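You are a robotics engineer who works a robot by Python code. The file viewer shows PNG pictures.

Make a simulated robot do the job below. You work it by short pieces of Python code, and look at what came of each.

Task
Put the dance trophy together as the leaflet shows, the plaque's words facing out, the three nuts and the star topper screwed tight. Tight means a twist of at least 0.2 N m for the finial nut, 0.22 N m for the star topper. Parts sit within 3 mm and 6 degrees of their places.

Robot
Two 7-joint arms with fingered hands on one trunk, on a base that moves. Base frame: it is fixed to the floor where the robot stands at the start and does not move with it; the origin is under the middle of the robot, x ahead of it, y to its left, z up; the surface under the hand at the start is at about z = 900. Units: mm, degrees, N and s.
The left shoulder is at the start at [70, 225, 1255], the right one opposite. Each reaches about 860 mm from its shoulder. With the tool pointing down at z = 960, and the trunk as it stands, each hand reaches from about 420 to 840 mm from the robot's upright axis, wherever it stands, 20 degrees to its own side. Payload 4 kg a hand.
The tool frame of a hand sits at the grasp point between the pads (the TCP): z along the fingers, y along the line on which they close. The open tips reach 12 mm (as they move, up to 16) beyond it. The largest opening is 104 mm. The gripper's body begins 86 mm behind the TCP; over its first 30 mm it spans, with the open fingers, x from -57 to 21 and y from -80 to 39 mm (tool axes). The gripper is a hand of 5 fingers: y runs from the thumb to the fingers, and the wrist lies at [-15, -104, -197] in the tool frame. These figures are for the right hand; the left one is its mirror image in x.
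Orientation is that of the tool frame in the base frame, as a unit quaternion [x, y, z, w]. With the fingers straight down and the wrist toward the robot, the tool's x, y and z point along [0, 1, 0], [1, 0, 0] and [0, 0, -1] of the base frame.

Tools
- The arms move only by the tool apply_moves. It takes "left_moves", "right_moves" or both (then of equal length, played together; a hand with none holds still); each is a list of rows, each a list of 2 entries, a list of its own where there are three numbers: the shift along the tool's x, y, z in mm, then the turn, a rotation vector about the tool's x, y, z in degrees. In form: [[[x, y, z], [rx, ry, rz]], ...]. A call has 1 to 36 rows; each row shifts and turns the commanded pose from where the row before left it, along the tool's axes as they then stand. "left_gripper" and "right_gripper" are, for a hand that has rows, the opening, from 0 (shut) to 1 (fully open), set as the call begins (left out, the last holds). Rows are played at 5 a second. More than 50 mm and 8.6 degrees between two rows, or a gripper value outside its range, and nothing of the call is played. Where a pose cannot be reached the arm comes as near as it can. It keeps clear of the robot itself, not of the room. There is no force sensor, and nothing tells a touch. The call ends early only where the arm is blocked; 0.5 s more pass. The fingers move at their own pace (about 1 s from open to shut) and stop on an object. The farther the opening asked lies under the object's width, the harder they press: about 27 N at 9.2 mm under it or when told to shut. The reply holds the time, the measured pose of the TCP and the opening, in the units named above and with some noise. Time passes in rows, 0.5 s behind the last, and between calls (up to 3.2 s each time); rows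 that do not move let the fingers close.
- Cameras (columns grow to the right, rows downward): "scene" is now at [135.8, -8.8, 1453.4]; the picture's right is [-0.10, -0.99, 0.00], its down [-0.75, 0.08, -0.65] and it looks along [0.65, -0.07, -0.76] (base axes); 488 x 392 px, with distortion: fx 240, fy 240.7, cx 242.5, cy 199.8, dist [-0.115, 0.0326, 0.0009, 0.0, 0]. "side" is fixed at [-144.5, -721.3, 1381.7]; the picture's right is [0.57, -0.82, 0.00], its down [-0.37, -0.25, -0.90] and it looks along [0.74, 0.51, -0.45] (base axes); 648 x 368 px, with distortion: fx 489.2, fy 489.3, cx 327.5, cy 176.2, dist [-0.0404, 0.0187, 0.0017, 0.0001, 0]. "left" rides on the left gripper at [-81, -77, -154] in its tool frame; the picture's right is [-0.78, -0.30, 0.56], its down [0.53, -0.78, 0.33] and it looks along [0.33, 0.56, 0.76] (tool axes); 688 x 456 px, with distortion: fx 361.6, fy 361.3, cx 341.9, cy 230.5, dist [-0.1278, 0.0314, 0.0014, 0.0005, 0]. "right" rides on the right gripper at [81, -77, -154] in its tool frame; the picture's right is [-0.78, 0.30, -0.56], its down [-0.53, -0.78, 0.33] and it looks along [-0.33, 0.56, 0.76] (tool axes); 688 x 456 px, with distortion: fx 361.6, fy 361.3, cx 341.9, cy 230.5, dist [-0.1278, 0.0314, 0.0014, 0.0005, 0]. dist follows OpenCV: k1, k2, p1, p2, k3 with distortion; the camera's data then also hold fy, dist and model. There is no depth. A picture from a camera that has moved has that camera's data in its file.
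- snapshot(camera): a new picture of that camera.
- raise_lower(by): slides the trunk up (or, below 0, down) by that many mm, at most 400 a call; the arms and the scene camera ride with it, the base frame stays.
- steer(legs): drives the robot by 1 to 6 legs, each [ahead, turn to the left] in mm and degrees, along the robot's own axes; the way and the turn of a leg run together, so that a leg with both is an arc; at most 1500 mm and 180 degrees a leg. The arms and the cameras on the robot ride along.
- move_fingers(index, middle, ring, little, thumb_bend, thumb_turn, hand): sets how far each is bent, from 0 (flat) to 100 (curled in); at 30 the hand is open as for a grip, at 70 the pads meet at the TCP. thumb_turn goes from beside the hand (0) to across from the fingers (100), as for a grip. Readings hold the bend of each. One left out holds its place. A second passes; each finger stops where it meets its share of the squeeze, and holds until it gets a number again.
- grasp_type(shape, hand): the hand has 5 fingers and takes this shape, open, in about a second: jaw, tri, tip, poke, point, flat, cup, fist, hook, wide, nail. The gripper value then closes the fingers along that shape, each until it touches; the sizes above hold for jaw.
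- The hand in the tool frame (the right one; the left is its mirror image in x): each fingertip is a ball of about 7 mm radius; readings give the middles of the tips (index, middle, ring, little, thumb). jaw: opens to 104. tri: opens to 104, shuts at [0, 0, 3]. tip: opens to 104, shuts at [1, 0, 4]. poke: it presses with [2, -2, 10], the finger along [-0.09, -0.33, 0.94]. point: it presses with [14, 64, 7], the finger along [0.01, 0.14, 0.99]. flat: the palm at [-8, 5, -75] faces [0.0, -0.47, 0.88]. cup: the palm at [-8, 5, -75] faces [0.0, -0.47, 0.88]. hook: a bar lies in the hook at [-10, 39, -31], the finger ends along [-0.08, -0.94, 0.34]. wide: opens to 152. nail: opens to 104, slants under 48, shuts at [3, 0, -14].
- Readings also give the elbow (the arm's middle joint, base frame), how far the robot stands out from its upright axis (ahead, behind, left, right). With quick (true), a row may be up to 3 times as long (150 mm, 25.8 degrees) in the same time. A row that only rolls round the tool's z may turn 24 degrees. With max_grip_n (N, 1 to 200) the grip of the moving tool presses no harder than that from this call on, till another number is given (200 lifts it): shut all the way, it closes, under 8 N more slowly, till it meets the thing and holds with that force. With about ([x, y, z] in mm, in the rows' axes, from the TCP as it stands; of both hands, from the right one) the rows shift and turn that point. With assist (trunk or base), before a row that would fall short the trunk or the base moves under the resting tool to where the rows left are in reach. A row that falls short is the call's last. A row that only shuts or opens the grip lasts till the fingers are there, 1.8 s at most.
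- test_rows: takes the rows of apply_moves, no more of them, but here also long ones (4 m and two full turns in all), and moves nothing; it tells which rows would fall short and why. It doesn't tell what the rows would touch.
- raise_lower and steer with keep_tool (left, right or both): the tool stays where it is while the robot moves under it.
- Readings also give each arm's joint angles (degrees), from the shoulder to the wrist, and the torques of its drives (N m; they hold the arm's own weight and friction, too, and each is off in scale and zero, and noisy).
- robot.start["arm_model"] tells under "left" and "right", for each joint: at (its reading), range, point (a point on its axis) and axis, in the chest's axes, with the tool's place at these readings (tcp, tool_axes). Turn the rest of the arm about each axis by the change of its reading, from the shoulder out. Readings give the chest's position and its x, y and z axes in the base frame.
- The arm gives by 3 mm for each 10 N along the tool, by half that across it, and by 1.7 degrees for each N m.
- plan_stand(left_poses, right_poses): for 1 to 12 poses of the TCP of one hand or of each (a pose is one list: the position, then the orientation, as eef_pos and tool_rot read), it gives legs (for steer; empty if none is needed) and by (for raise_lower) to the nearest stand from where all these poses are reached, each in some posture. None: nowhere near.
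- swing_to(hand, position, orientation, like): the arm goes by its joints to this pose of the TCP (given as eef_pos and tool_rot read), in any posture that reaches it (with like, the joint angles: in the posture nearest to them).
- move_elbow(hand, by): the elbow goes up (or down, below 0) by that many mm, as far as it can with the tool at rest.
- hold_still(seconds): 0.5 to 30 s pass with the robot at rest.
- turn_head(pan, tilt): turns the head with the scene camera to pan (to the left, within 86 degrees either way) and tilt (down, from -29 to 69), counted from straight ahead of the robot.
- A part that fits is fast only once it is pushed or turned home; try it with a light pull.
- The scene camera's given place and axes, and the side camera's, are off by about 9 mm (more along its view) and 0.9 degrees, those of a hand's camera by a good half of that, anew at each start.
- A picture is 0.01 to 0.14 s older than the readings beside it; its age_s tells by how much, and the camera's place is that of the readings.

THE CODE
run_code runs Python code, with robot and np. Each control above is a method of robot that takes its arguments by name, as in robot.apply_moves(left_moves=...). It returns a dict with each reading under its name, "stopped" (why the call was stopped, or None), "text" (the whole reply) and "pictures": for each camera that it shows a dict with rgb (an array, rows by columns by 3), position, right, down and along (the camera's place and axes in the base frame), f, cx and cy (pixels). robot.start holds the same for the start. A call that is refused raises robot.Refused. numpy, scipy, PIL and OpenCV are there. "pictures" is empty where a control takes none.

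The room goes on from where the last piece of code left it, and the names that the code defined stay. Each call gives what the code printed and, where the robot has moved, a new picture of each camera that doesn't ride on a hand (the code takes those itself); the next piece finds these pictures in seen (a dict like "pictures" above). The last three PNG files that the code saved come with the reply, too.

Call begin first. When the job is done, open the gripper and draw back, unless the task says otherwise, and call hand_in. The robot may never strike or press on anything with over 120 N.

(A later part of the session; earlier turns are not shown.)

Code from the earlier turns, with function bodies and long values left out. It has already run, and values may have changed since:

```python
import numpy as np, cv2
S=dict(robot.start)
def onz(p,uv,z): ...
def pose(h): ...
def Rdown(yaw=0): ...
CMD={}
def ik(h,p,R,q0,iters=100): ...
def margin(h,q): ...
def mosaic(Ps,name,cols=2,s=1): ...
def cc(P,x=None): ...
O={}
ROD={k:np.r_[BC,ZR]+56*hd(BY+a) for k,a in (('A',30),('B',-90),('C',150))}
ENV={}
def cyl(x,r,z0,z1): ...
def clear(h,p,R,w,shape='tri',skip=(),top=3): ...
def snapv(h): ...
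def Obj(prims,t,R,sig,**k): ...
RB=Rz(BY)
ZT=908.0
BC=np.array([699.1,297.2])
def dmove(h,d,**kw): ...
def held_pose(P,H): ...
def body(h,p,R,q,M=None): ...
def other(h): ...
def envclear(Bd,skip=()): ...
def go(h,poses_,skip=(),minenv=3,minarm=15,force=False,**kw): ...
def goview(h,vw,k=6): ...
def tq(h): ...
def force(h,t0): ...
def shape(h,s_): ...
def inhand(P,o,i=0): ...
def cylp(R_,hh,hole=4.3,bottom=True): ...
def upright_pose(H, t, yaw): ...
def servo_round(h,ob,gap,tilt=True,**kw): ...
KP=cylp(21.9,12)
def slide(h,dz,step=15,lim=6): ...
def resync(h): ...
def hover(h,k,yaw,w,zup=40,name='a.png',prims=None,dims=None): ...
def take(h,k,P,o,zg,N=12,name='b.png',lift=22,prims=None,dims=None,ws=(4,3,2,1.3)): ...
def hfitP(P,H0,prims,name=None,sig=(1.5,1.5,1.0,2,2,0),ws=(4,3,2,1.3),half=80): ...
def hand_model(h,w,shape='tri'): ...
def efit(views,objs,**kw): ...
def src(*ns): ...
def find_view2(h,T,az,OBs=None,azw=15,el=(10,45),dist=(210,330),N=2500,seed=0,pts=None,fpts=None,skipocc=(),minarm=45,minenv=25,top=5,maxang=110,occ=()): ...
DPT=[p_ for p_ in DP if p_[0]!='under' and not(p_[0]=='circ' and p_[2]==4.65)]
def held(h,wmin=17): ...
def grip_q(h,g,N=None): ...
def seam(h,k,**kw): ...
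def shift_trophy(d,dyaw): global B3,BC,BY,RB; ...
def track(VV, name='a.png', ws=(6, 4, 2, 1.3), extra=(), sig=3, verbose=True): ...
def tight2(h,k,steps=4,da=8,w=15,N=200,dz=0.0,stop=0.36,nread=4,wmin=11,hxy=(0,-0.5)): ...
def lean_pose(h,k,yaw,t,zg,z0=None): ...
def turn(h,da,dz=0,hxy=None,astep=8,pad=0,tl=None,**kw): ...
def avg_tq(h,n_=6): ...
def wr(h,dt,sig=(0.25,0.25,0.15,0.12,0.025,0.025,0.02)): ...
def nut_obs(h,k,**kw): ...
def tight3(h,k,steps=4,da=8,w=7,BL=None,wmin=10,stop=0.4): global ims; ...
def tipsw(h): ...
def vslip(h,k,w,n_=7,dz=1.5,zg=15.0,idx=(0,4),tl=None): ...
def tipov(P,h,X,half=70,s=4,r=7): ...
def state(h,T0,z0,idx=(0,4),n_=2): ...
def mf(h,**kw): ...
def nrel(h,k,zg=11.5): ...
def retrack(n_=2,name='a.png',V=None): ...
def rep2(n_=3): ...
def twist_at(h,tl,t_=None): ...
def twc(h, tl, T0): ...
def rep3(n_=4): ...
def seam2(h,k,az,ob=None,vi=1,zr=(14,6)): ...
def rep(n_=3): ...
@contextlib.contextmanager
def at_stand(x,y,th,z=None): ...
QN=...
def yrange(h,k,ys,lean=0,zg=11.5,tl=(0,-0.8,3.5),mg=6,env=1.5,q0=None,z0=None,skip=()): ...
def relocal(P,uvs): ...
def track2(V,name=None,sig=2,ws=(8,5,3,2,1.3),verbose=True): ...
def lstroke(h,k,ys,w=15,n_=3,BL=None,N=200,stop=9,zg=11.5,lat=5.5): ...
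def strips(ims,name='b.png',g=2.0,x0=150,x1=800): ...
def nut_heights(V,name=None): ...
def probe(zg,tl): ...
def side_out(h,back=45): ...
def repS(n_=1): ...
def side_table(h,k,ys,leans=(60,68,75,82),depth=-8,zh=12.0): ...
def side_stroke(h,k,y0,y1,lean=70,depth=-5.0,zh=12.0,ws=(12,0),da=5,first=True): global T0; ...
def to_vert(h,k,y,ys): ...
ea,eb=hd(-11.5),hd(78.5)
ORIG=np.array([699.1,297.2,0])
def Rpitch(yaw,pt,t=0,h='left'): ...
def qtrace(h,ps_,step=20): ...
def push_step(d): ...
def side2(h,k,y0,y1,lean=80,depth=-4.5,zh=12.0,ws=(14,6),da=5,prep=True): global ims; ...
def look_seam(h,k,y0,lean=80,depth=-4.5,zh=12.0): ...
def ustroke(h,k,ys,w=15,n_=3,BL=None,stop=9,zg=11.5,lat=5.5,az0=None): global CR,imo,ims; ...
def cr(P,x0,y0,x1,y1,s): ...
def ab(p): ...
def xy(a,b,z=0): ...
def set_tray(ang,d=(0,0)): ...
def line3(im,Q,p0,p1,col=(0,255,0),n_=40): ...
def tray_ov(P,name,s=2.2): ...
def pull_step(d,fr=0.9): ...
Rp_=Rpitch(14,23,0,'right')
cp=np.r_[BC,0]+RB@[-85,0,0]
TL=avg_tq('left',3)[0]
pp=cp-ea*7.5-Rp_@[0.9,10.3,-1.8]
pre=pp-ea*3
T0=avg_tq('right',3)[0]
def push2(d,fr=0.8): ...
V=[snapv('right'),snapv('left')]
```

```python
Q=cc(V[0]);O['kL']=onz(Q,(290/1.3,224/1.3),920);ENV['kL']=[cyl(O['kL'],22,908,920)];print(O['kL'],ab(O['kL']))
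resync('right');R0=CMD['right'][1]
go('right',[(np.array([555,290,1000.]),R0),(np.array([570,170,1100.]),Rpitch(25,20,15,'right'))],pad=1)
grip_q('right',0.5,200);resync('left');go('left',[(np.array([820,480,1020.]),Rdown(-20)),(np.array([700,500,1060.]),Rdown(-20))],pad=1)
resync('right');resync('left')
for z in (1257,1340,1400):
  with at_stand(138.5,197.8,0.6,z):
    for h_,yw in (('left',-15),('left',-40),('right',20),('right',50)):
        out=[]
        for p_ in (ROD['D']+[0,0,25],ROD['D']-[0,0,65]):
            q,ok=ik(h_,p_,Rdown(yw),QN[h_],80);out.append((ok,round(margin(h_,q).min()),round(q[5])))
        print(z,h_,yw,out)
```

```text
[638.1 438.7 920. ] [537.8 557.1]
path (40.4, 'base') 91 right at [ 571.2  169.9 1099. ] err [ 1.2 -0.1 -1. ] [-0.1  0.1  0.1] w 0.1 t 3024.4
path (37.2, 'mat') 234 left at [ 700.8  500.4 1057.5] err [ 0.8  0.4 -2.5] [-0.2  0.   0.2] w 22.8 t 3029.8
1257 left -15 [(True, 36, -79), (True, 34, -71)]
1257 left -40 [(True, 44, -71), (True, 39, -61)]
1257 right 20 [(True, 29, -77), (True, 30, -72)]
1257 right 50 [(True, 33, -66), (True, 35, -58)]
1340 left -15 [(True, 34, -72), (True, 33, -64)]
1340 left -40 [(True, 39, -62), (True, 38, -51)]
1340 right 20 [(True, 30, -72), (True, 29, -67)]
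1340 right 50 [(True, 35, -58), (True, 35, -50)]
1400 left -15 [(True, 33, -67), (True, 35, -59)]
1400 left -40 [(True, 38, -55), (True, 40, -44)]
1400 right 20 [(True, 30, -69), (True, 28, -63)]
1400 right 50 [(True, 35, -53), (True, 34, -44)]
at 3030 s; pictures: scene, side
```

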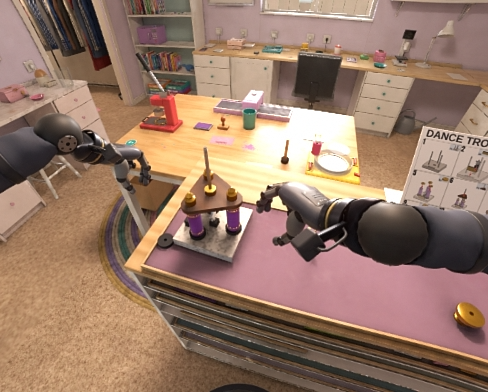

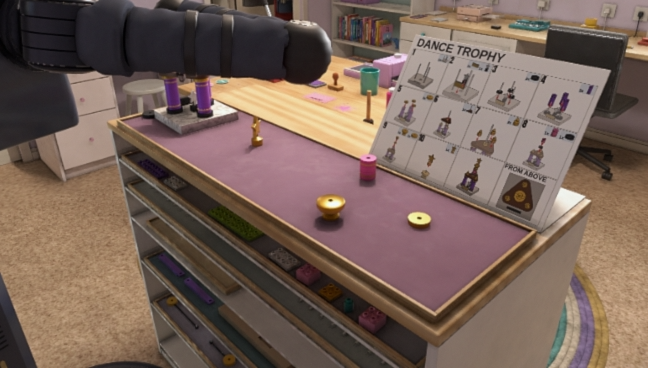

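```python
for yaw in (-50,-40,-30,-20,-10,0,10):
    R=Rdown(yaw);p=np.r_[O['kL'][:2],ZT+8]-R@[0,0.2,3.8];q,ok=ik('left',p,R,S['left_joint angles'],60)
    print(yaw,ok,round(margin('left',q).min()),round(q[5]),clear('left',p,R,57,'tri',skip=('kL','mat','table'),top=4))
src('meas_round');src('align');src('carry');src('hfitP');print(DPT)
```

```text
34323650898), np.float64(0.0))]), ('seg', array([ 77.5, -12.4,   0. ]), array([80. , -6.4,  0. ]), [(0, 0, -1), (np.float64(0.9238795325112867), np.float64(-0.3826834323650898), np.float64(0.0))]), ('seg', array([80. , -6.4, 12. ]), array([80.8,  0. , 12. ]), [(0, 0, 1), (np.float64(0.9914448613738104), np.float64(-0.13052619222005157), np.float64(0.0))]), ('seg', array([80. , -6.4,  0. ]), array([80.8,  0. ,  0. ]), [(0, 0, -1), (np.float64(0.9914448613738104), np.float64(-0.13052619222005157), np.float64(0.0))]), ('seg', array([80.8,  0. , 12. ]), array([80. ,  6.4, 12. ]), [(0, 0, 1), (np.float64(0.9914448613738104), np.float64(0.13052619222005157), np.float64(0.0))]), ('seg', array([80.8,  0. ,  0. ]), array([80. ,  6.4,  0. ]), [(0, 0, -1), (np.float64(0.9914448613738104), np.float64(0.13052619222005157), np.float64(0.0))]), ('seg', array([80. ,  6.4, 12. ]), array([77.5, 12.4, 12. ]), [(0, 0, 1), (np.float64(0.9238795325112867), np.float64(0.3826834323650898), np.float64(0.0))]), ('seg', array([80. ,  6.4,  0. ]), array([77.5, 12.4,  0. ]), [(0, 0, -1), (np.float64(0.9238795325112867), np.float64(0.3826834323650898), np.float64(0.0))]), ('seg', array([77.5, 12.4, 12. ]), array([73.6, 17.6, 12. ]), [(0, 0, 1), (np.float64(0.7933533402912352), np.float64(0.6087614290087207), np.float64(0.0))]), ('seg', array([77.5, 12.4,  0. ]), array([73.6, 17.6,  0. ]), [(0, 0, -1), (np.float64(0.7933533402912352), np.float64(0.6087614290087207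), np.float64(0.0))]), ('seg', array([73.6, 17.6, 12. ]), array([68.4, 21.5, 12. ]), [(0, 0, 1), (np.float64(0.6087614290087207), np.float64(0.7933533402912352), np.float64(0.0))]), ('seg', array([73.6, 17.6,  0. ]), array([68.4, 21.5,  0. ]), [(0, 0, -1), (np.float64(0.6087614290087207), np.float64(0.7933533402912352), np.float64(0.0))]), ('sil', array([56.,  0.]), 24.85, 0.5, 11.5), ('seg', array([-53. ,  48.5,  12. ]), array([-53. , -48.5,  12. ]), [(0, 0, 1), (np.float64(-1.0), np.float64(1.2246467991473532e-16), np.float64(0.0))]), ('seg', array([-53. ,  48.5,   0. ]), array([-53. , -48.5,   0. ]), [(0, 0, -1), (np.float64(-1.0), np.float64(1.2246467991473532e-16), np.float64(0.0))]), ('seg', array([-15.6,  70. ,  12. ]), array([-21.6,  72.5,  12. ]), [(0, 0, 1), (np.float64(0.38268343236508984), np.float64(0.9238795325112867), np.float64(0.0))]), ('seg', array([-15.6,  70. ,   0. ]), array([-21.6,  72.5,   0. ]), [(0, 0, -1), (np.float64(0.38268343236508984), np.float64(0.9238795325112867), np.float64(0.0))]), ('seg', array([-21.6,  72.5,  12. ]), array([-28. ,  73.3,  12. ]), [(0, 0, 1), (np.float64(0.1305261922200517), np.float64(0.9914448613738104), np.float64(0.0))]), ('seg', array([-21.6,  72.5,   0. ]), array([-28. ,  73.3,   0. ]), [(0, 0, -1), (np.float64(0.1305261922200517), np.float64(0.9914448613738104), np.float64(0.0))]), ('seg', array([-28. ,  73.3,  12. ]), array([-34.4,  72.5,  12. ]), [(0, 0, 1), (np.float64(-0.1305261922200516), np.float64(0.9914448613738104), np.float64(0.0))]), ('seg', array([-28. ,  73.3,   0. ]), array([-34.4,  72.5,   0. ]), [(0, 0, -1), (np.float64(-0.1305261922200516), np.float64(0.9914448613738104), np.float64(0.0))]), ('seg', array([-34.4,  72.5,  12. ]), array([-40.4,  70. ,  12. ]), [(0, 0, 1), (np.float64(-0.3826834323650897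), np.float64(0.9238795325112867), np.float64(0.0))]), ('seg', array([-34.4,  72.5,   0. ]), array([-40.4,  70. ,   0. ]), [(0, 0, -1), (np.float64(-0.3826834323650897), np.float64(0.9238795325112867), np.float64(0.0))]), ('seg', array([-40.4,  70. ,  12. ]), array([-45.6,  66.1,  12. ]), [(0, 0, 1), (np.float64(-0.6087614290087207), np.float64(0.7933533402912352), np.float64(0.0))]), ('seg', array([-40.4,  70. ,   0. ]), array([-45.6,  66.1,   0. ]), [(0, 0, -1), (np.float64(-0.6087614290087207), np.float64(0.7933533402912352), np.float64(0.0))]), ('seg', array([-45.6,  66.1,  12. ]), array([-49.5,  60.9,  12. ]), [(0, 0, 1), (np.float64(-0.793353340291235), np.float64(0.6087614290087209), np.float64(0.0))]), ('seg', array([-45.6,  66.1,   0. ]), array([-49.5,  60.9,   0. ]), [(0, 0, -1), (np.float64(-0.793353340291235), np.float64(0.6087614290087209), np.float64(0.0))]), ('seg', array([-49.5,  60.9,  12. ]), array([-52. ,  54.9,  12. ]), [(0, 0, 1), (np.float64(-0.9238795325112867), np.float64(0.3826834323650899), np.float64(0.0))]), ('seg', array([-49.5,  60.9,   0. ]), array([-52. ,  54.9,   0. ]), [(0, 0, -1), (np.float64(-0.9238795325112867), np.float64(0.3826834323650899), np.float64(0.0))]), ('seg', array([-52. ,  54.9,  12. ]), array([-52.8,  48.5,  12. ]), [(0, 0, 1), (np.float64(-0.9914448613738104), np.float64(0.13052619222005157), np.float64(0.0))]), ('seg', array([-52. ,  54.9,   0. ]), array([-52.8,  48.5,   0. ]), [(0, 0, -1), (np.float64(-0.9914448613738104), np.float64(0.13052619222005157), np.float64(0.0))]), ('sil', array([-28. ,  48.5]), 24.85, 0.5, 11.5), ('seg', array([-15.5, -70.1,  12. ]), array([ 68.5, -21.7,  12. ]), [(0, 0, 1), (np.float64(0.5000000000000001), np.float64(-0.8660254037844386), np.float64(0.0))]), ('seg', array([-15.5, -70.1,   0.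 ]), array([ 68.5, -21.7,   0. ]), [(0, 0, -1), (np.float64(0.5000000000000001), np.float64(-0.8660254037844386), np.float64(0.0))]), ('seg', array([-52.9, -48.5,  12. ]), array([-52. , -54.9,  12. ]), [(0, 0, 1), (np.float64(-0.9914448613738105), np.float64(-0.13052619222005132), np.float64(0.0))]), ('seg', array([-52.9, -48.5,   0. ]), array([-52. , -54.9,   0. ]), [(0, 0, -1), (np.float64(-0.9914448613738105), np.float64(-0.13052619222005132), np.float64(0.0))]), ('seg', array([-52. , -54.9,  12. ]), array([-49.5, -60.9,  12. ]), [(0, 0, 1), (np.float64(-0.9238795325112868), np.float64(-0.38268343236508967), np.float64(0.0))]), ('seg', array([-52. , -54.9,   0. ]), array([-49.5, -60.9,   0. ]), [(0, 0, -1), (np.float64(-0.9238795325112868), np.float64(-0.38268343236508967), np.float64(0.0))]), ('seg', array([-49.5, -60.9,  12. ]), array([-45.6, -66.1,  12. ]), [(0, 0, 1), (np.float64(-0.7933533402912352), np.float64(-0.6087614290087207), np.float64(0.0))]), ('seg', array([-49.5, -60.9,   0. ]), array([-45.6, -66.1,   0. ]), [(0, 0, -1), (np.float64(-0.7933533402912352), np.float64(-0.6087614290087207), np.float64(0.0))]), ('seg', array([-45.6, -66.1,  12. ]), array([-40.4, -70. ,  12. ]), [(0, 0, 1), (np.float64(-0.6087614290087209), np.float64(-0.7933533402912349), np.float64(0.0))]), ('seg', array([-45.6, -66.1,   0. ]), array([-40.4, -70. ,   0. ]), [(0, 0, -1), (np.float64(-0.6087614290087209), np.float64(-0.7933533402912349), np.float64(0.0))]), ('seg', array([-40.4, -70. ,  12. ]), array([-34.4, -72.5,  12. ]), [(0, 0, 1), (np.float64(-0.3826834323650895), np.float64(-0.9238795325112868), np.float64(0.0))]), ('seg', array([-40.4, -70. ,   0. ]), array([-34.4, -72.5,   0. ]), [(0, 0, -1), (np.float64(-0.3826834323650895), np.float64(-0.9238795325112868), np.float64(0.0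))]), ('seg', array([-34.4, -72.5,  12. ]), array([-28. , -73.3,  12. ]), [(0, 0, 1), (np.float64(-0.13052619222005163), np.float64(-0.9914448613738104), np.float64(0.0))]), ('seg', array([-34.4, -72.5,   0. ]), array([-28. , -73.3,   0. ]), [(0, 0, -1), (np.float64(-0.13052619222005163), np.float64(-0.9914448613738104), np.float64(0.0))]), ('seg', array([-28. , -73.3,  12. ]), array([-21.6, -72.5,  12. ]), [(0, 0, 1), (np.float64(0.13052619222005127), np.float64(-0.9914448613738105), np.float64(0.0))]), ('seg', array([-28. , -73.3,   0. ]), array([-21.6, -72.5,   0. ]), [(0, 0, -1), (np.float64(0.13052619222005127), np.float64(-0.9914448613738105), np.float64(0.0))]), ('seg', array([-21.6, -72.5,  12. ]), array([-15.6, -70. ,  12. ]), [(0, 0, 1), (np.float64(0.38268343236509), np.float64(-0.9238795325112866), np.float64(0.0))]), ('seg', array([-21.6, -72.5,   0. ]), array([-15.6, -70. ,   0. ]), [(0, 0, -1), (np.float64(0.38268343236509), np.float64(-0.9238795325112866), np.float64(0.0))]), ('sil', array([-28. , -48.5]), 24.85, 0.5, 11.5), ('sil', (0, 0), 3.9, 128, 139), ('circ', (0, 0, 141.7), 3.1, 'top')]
at 3030 s; pictures: none, as the robot has not moved
```

```python
for yaw in (-50,-40,-30,-20,-10,0,10):
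    R=Rdown(yaw);p=np.r_[O['kL'][:2],ZT+8]-R@[0,0.2,3.8];q,ok=ik('left',p,R,S['left_joint angles'],60)
    print(yaw,ok,round(margin('left',q).min()),round(q[5]),clear('left',p,R,57,'tri',skip=('kL','mat','table'),top=4))
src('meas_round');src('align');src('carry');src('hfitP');print([x for x in DPT if x[0]!='seg'])
```

```text
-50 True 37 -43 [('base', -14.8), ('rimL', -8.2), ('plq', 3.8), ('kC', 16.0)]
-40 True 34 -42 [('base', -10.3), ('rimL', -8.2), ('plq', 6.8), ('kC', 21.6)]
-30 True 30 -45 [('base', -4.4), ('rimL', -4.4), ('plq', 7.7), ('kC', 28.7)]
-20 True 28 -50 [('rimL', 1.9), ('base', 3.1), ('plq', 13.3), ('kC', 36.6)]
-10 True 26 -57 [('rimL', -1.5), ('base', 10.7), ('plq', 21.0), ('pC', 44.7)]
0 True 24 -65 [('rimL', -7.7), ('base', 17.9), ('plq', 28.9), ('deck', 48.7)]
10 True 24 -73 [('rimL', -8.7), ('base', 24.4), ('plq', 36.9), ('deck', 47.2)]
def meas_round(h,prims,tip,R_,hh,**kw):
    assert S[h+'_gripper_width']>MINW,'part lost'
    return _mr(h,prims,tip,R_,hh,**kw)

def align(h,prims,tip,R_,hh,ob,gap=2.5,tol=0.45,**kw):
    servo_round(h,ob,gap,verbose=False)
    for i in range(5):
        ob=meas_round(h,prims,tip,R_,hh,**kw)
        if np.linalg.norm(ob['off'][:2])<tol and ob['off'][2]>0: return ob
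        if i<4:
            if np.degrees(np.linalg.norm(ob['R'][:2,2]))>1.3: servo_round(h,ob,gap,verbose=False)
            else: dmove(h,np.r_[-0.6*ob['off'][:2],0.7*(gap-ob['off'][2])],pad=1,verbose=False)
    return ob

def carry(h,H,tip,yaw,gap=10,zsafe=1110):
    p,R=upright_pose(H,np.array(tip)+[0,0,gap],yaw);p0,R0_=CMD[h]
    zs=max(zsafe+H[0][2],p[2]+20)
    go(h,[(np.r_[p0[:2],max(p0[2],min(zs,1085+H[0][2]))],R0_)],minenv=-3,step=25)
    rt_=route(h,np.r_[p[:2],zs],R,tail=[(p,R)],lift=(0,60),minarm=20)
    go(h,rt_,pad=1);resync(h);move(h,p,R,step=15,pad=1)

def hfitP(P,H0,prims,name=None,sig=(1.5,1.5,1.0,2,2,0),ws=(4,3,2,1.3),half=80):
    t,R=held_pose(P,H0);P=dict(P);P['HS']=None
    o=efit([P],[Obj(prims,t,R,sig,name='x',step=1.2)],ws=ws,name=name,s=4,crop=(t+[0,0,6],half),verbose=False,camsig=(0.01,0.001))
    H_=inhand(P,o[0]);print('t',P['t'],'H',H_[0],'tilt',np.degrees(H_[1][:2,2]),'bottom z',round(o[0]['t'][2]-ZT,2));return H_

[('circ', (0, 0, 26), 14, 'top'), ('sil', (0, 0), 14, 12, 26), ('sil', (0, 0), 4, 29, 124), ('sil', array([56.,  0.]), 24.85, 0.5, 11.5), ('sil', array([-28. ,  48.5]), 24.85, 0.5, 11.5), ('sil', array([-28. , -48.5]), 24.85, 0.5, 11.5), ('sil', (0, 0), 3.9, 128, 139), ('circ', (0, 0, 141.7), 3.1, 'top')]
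at 3030 s; pictures: none, as the robot has not moved
```

```python
resync('left');P,o=hover('left','kL',-16,57,zup=35)
O['kL']=o['t']+[0,0,12];ENV['kL']=[cyl(O['kL'],22,908,920)];print(ab(O['kL']));tray_ov(P,'b.png')
R=Rdown(-16);p=np.r_[O['kL'][:2],ZT+8]-R@[0,0.2,3.8];print(clear('left',p,R,56,'tri',skip=('kL','mat','table'),top=4),S['left_fingertips'])
```

```text
left w 55.9 [-8.0, 35.3, 4.0] [7.8, 36.5, 4.3] [-0.1, -37.2, 2.8] None
path (50.2, 'deck') 201 left at [ 637.5  439.1 1091.5] err [-0.6  0.4  1.5] [ 0.   0.  -0.3] w 55.9 t 3031.9
path (15.4, 'base') 172 left at [638.4 437.4 956. ] err [ 0.3 -1.3  1. ] [ 0.   0.2 -0.3] w 56.1 t 3033.5
cams [[0.06, -0.03, 0.22]]
kL t [636.  439.7 907.9] d [-2.1  1.  -0.1 -0.   0.   0. ] sd [0.5 0.5 0.3 0.  0.  0. ] inl [(0, 80, 81)]
[535.6 557.7]
[('rimL', 1.7), ('base', 6.6), ('plq', 17.3), ('kC', 40.1)] [[-8.0, 35.3, 4.0], [7.8, 36.5, 4.3], [25.3, -7.0, -54.6], [35.7, -7.7, -61.0], [-0.1, -37.2, 2.8]]
at 3033 s; pictures: scene, side, a.png, b.png
```

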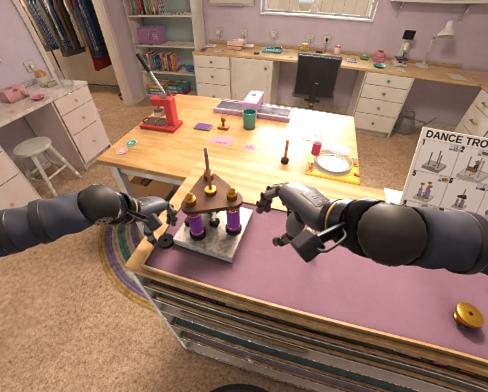

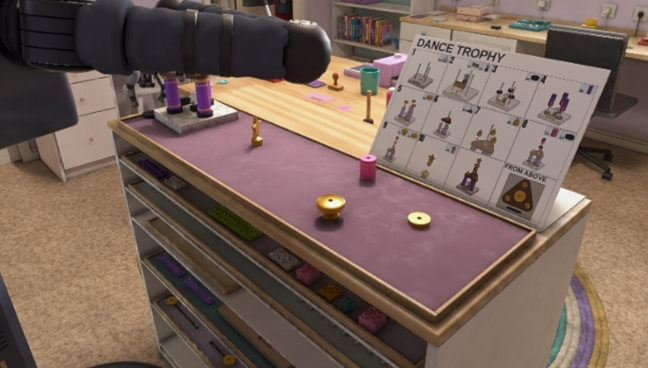

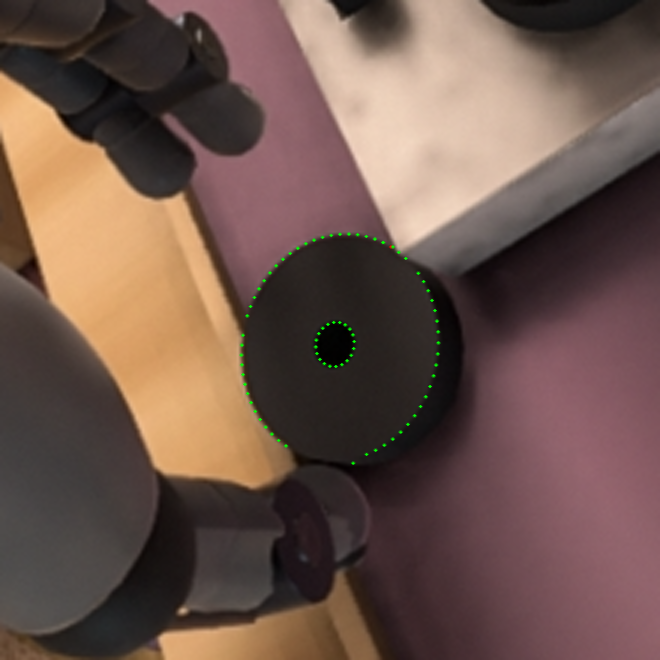

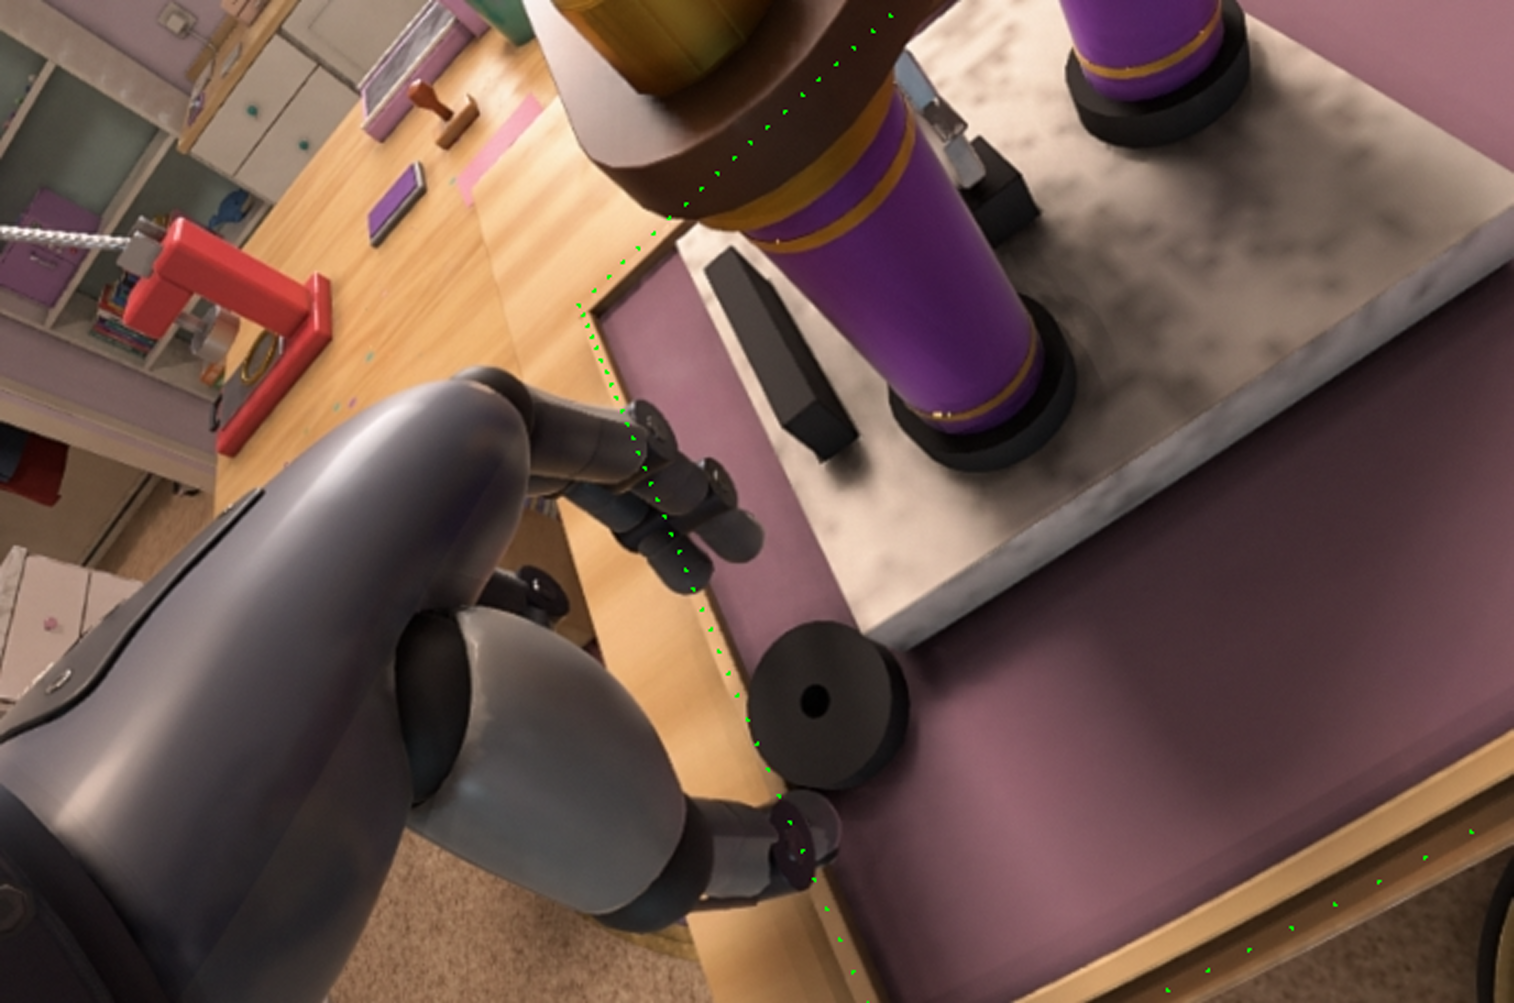

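```python
shape('right','fist');resync('right')
Mt=hand_model('left',44,'tri');OBs=[body('left',ROD['D']+[0,0,z],Rdown(-20),ik('left',ROD['D']+[0,0,z],Rdown(-20),QN['left'])[0],Mt) for z in (30,-20,-65)]
vw=find_view2('right',ROD['D'],-75,OBs=OBs,azw=25,el=(-4,10),dist=(170,240),N=6000,fpts=[ROD['D']+[0,0,45],ROD['D']-[0,0,120]],skipocc=('rodD',),minenv=30,minarm=45)
```

```text
[ 594.   240.4 1130.9] {'D': 185, 'az': -78, 'el': 8, 'env': 31, 'arm': 66, 'mg': 23, 'occ': 0.0, 'ang': 108}
[ 808.2  254.2 1143.4] {'D': 187, 'az': -97, 'el': -4, 'env': 98, 'arm': 51, 'mg': 51, 'occ': 0.0, 'ang': 47}
[ 801.2  256.8 1147.5] {'D': 191, 'az': -95, 'el': 5, 'env': 92, 'arm': 45, 'mg': 24, 'occ': 0.0, 'ang': 45}
[ 803.1  252.  1161.7] {'D': 197, 'az': -95, 'el': 5, 'env': 96, 'arm': 47, 'mg': 32, 'occ': 0.0, 'ang': 47}
[ 766.6  230.6 1079.8] {'D': 215, 'az': -77, 'el': 10, 'env': 71, 'arm': 57, 'mg': 29, 'occ': 0.0, 'ang': 47}
at 3035 s; pictures: scene, side
```

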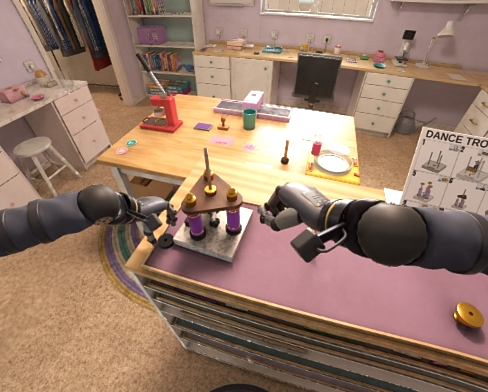

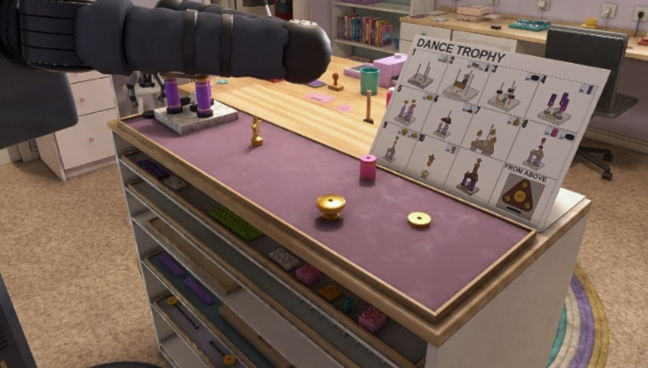

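```python
VIEWD=goview('right',vw[1:3]);resync('right');resync('left')
P=snapv('left');o=efit([P],[Obj(cylp(21.9,12,bottom=False),np.r_[O['kL'][:2],ZT],np.eye(3),[2,2,0.3,0,0,0],self=['kL'],name='kL')],ws=(4,3,2,1.3),name=None)[0]
H=take('left','kL',P,o,8.3,N=12,lift=30)
Pr=snapv('right');track2([Pr],name='a.png',sig=2)
```

```text
{'D': 187, 'az': -97, 'el': -4, 'env': 98, 'arm': 51, 'mg': 51, 'occ': 0.0, 'ang': 47}
path (60.4, 'nB') 167 right at [ 809.4  250.9 1143.6] err [ 1.2 -3.3  0.2] [ 0.1  0.1 -0.1] w 0.0 t 3037.7
cams [[-0.0, -0.01, 0.2]]
kL t [636.1 439.9 907.9] d [ 0.   0.2 -0.1 -0.   0.  -0. ] sd [0.5 0.5 0.3 0.  0.  0. ] inl [(0, 80, 82)]
shift [ -1.2   1.9 -36.2]
left at [636.7 440.4 919.7] err [ 0.8  0.5 -0.1] [-0.1 -0.2 -0.2] w 56.2 t 3039.0
left w 45.4 [-9.2, 31.5, 4.0] [9.2, 28.1, 4.1] [0.0, -31.2, 3.2] None
  settled w 36.0 [-8.5, 24.6, 4.6] [7.8, 23.1, 2.8] [-0.4, -28.5, 2.9]
left at [637.1 440.8 948.6] err [ 1.2  0.9 -1.2] [ 0.  -0.1 -0.1] w 34.2 t 3041.8
cams [[0.08, -0.0, 0.37]]
kL t [635.3 440.5 936.3] d [-1.3  0.  -0.7  0.6  0.5 -0. ] sd [0.5 0.5 0.5 0.4 0.4 0. ] inl [(0, 88, 90)]
H [-0.4 -1.9 13.2] axis [-0.  0. -1.]
moved [0.3 0. ] 0.91 now [695.5 311.4] -13.6
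at 3042 s; pictures: scene, side, b.png, a.png
```

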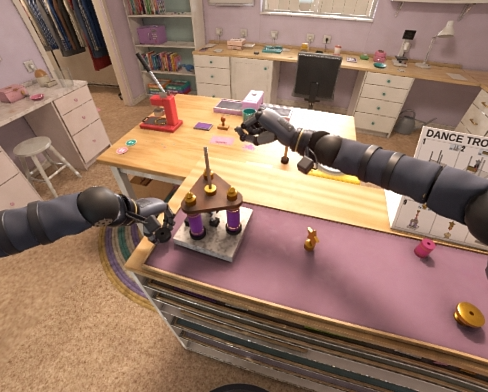

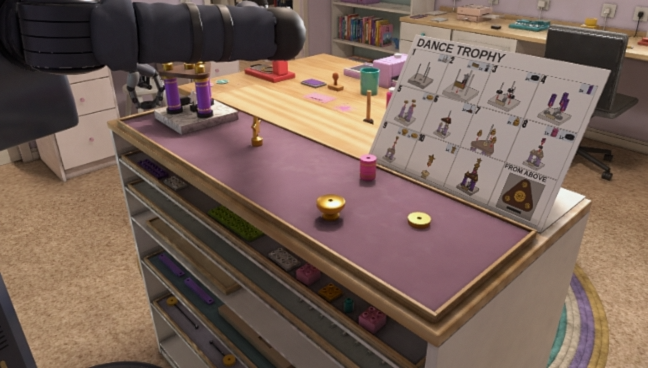

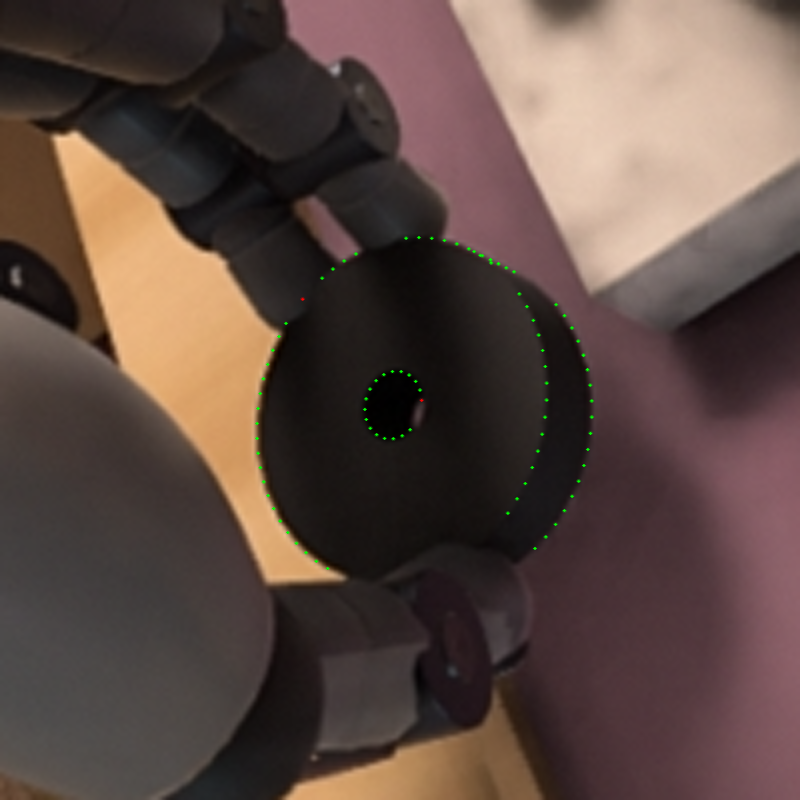

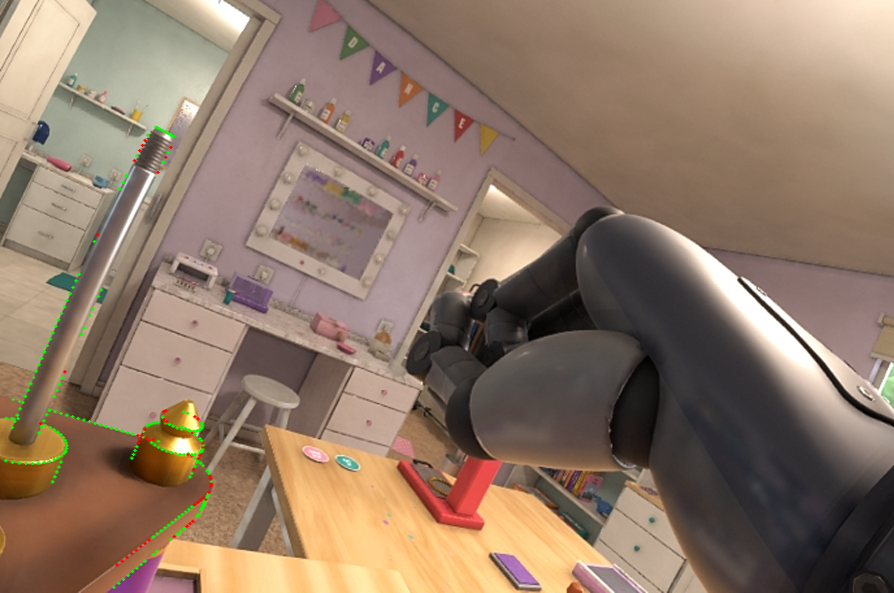

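```python
def meas_D(h,prims,Rp,hp,name='a.png',s=4,half=80,sig=(2,2,1.5,2,2,0),ws=(5,3,2,1.3),zlow=1069,quiet=False,cz=0):
    global H
    P=snapv(h);V=[P,snapv(other(h))];tip=ROD['D'];t,R=held_pose(P,H)
    occ=[cyl(t,Rp+0.3,t[2],t[2]+hp)];zt=t[2]-0.5-tip[2]
    rp=[('sil',(0,0),4,zlow-tip[2],min(zt,-17.5))]
    if zt>-10: rp.append(('sil',(0,0),3.9,-13,min(zt,-2.7)))
    if zt>0.5: rp.append(('circ',(0,0,0),3.1,'top'))
    objs=[Obj(rp,tip,np.eye(3),[1.5,1.5,0.3,0.2,0.2,0],name='rod',step=0.7,occ=occ,self=['rodD']),Obj(prims,t,R,sig,name='part',step=0.9,self=['rodD'])]
    o=efit(V,objs,ws=ws,name=name,s=s,crop=(t+[0,0,cz],half),camsig=(0.8,0.05),verbose=False)
    ob=o[1];rod=o[0]['t'];ob['off']=ob['t']-rod;ob['rod']=rod;ob['views']=V;ob['ro']=o[0]
    if not quiet: print('off',np.round(ob['off'],2).tolist(),'sd',ob['sd'][:3],'tilt',np.degrees(ob['R'][:2,2]),'rod shift',(rod-tip),'cams',np.round(ob['cams'],1).tolist(),'w',S[h+'_gripper_width'])
    H=inhand(P,ob);return ob
h='left';p0,R0=CMD[h]
go(h,[(p0+[0,15,60],R0)],minenv=5,step=20);H=hfitP(snapv(h),H,KP)
p,R=upright_pose(H,ROD['D']+[0,0,8],-20)
go(h,[(np.r_[p0[:2]+[20,15],p[2]+15],R0)],minenv=5,step=25);H=hfitP(snapv(h),H,KP);held(h,28)
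go(h,[(p+[0,0,12],R)],step=20,pad=1);resync(h);resync('right');go(h,[(p,R)],step=8,pad=1)
ob=meas_D(h,KP,21.9,12)
```

```text
path (31.2, 'base') 220 left at [ 636.   454.7 1009.8] err [ 0.1 -0.2 -0. ] [ 0.  -0.1 -0.1] w 34.2 t 3043.0
t 3043.0 H [-0.  -1.6 13.7] tilt [-1.   0.3] bottom z 88.42
path (53.0, 'deck') 191 left at [ 657.8  455.6 1219.5] err [1.9 0.7 0. ] [ 0.1  0.1 -0.1] w 34.2 t 3045.2
t 3045.2 H [ 0.1 -1.6 13.7] tilt [-0.8  0.1] bottom z 297.46
path (25.5, 'rodD') 75 left at [ 696.5  313.2 1215.9] err [ 1.2  2.2 -0.6] [-0.  0.  0.] w 34.1 t 3047.6
path (21.1, 'rodD') 68 left at [ 694.8  310.5 1204.1] err [-0.5 -0.5 -0.4] [-0.  0.  0.] w 34.1 t 3048.5
off [-0.75, -0.56, 9.81] sd [0.5 0.6 0.3] tilt [0.3 0.4] rod shift [-0.4 -0.3 -0.4] cams [[0.3, 0.5, 1.4], [-0.2, -0.5, 1.2]] w 34.1
at 3049 s; pictures: scene, side, a.png
```

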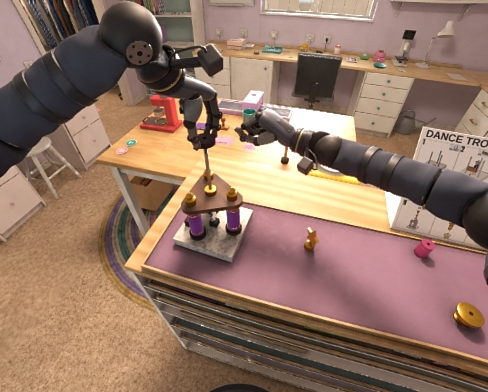

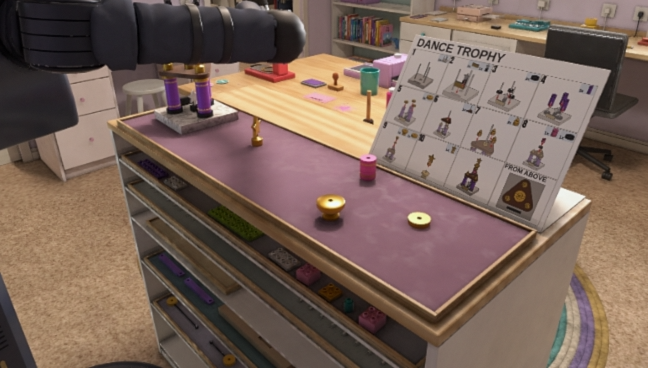

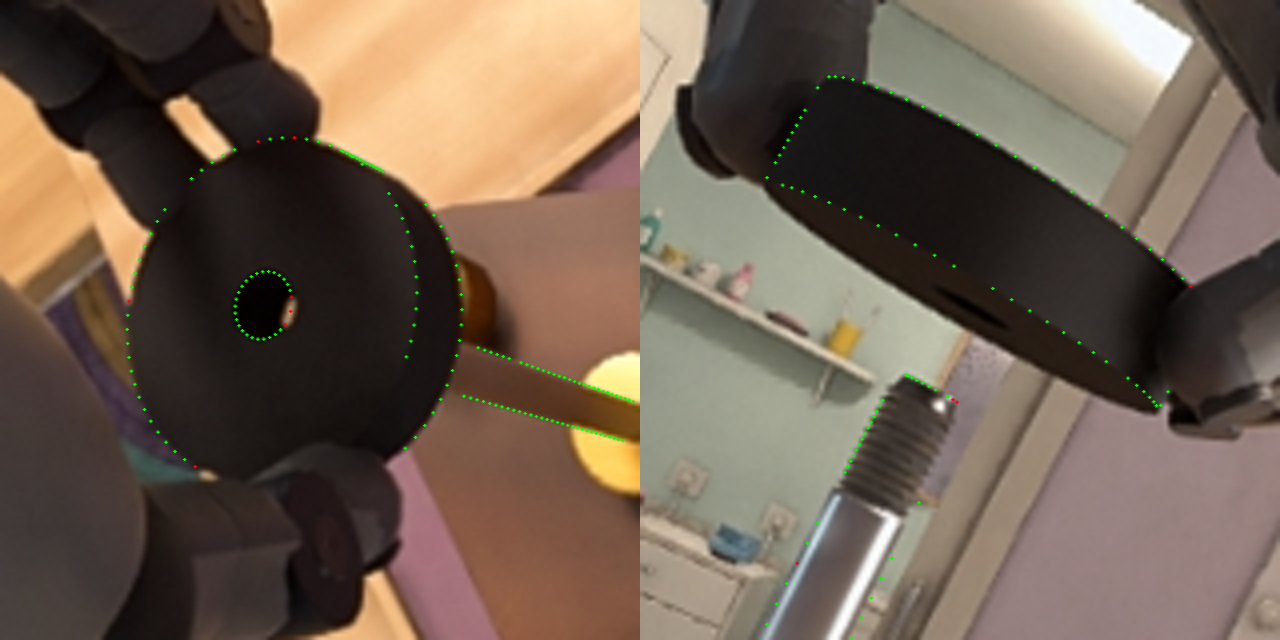

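```python
def align_D(h,ob,prims,Rp,hp,gap=2.0,tol=0.4,wmin=28,n_=5,**kw):
    servo_round(h,ob,gap,verbose=False)
    for i in range(n_):
        held(h,wmin);ob=meas_D(h,prims,Rp,hp,**kw)
        if np.linalg.norm(ob['off'][:2])<tol and np.degrees(np.linalg.norm(ob['R'][:2,2]))<1.5: return ob
        if i<n_-1:
            if np.degrees(np.linalg.norm(ob['R'][:2,2]))>1.3: servo_round(h,ob,gap,verbose=False)
            else: dmove(h,np.r_[-0.6*ob['off'][:2],0.6*(gap-ob['off'][2])],pad=1,verbose=False)
    return ob
ob=align_D(h,ob,KP,21.9,12)
if np.linalg.norm(ob['off'][:2])<0.6:
    t0=tq(h);dmove(h,[0,0,-ob['off'][2]-8],step=2,pad=1);print('F',force(h,t0));ob=meas_D(h,KP,21.9,12,name='b.png')
```

```text
off [0.11, -0.63, 0.33] sd [0.5 0.6 0.5] tilt [0.2 0.3] rod shift [0.1 0.1 0. ] cams [[-0.3, 0.3, 0.4], [0.3, -0.3, -0.5]] w 34.1
off [0.37, -0.4, 0.82] sd [0.5 0.6 0.5] tilt [0.3 0.2] rod shift [ 0.3  0.4 -0. ] cams [[-0.6, 0.2, 0.5], [0.5, -0.3, -0.6]] w 34.1
off [-0.47, -0.49, 1.97] sd [0.5 0.6 0.3] tilt [0.  0.2] rod shift [0.4 0.4 0.1] cams [[-0.6, 0.3, -0.4], [0.6, -0.4, -0.4]] w 34.1
off [0.82, -0.23, 1.95] sd [0.5 0.6 0.3] tilt [0.2 0.3] rod shift [-0.   0.5 -0. ] cams [[-0.1, 0.2, 0.4], [0.1, -0.4, -0.4]] w 34.1
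off [0.36, -0.09, -0.89] sd [0.5 0.6 0.3] tilt [ 0.4 -0.6] rod shift [-0.1  0.8  0.3] cams [[-0.5, -0.1, -1.2], [0.6, -0.2, -0.5]] w 34.1
left at [ 695.5  311.7 1190.1] err [-0.  -0.8 -1.2] [-0.4  0.3  0. ] w 33.2 t 3052.9
F [ 0.3 -0.2 -0.6]
off [-0.12, 0.01, -5.62] sd [0.5 0.6 0.5] tilt [0.3 0.3] rod shift [-0.1  0.4  0. ] cams [[-0.1, -0.0, 0.3], [0.2, -0.1, -0.6]] w 33.2
at 3053 s; pictures: scene, side, a.png, b.png
```

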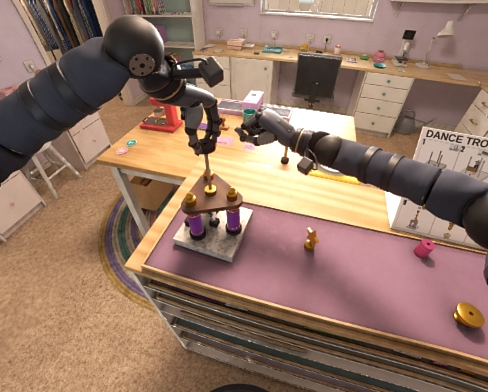

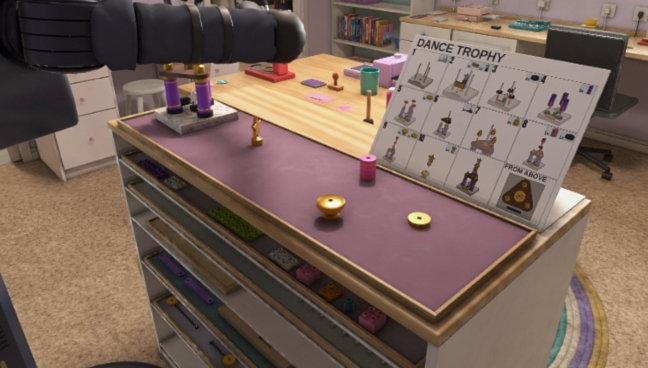

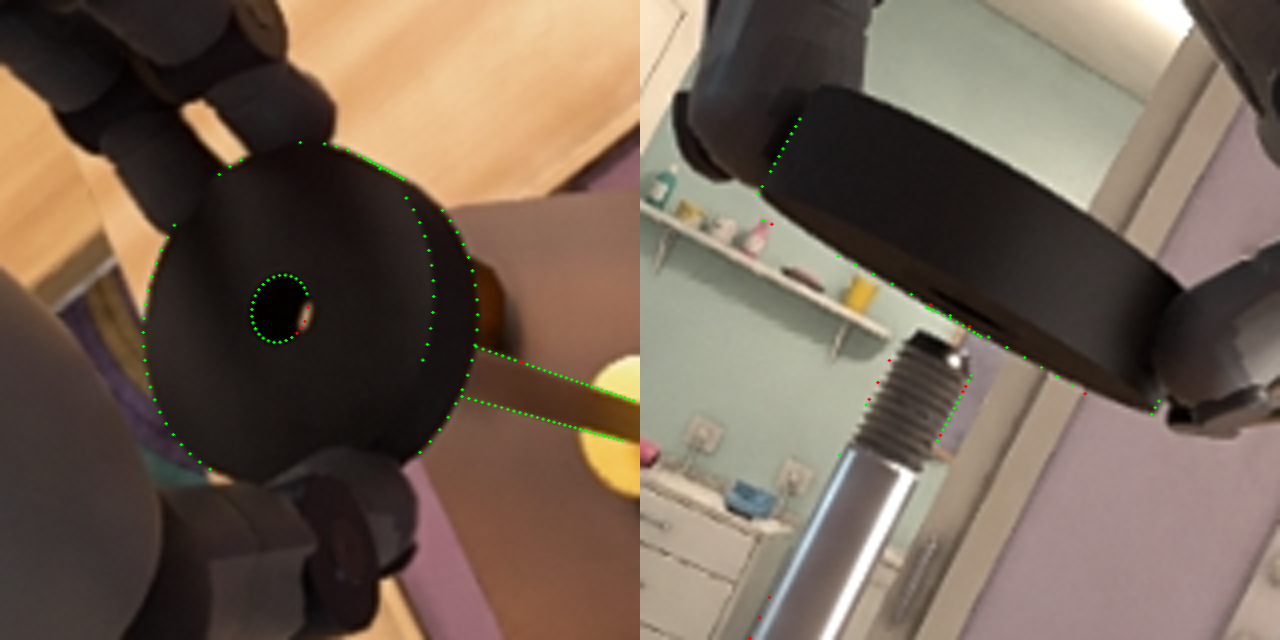

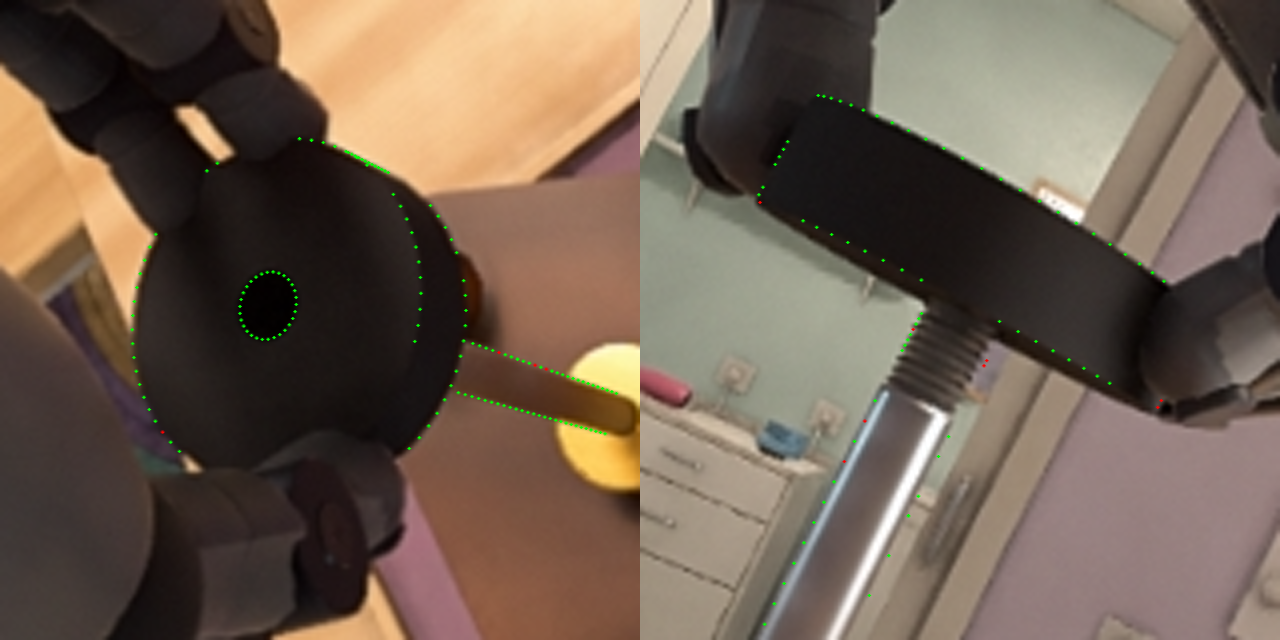

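```python
ok=slide(h,10,step=5,lim=4)
if ok: ok=slide(h,CMD[h][0][2]-1128,step=14,lim=4)
V=[snapv('left'),snapv('right')];mosaic(V,'a.png',2,s=1.3);print(pose(h)[0],S['left_fingertips'])
```

```text
F [ 1.5 -0.5 -1. ] err [-0.1 -1.6 -0.8]
F [ 1.4  0.8 -0.6] err [-1.4 -3.1 -0.6]
F [-0.3 -0.9  0.1] err [ 0.5 -0.8 -0.1]
F [-0.6 -1.   0.5] err [ 0.3 -2.3 -1.4]
F [-0.4 -0.4  0.5] err [ 0.3 -2.3  0.3]
F [-0.5  0.7  0.3] err [-0.4 -2.9 -0.2]
[ 695.1  309.6 1127.8] [[-7.4, 18.9, 3.2], [8.3, 18.7, 2.8], [25.2, -3.9, -66.1], [35.7, -4.9, -71.1], [-0.2, -25.6, 3.4]]
at 3059 s; pictures: scene, side, a.png
```

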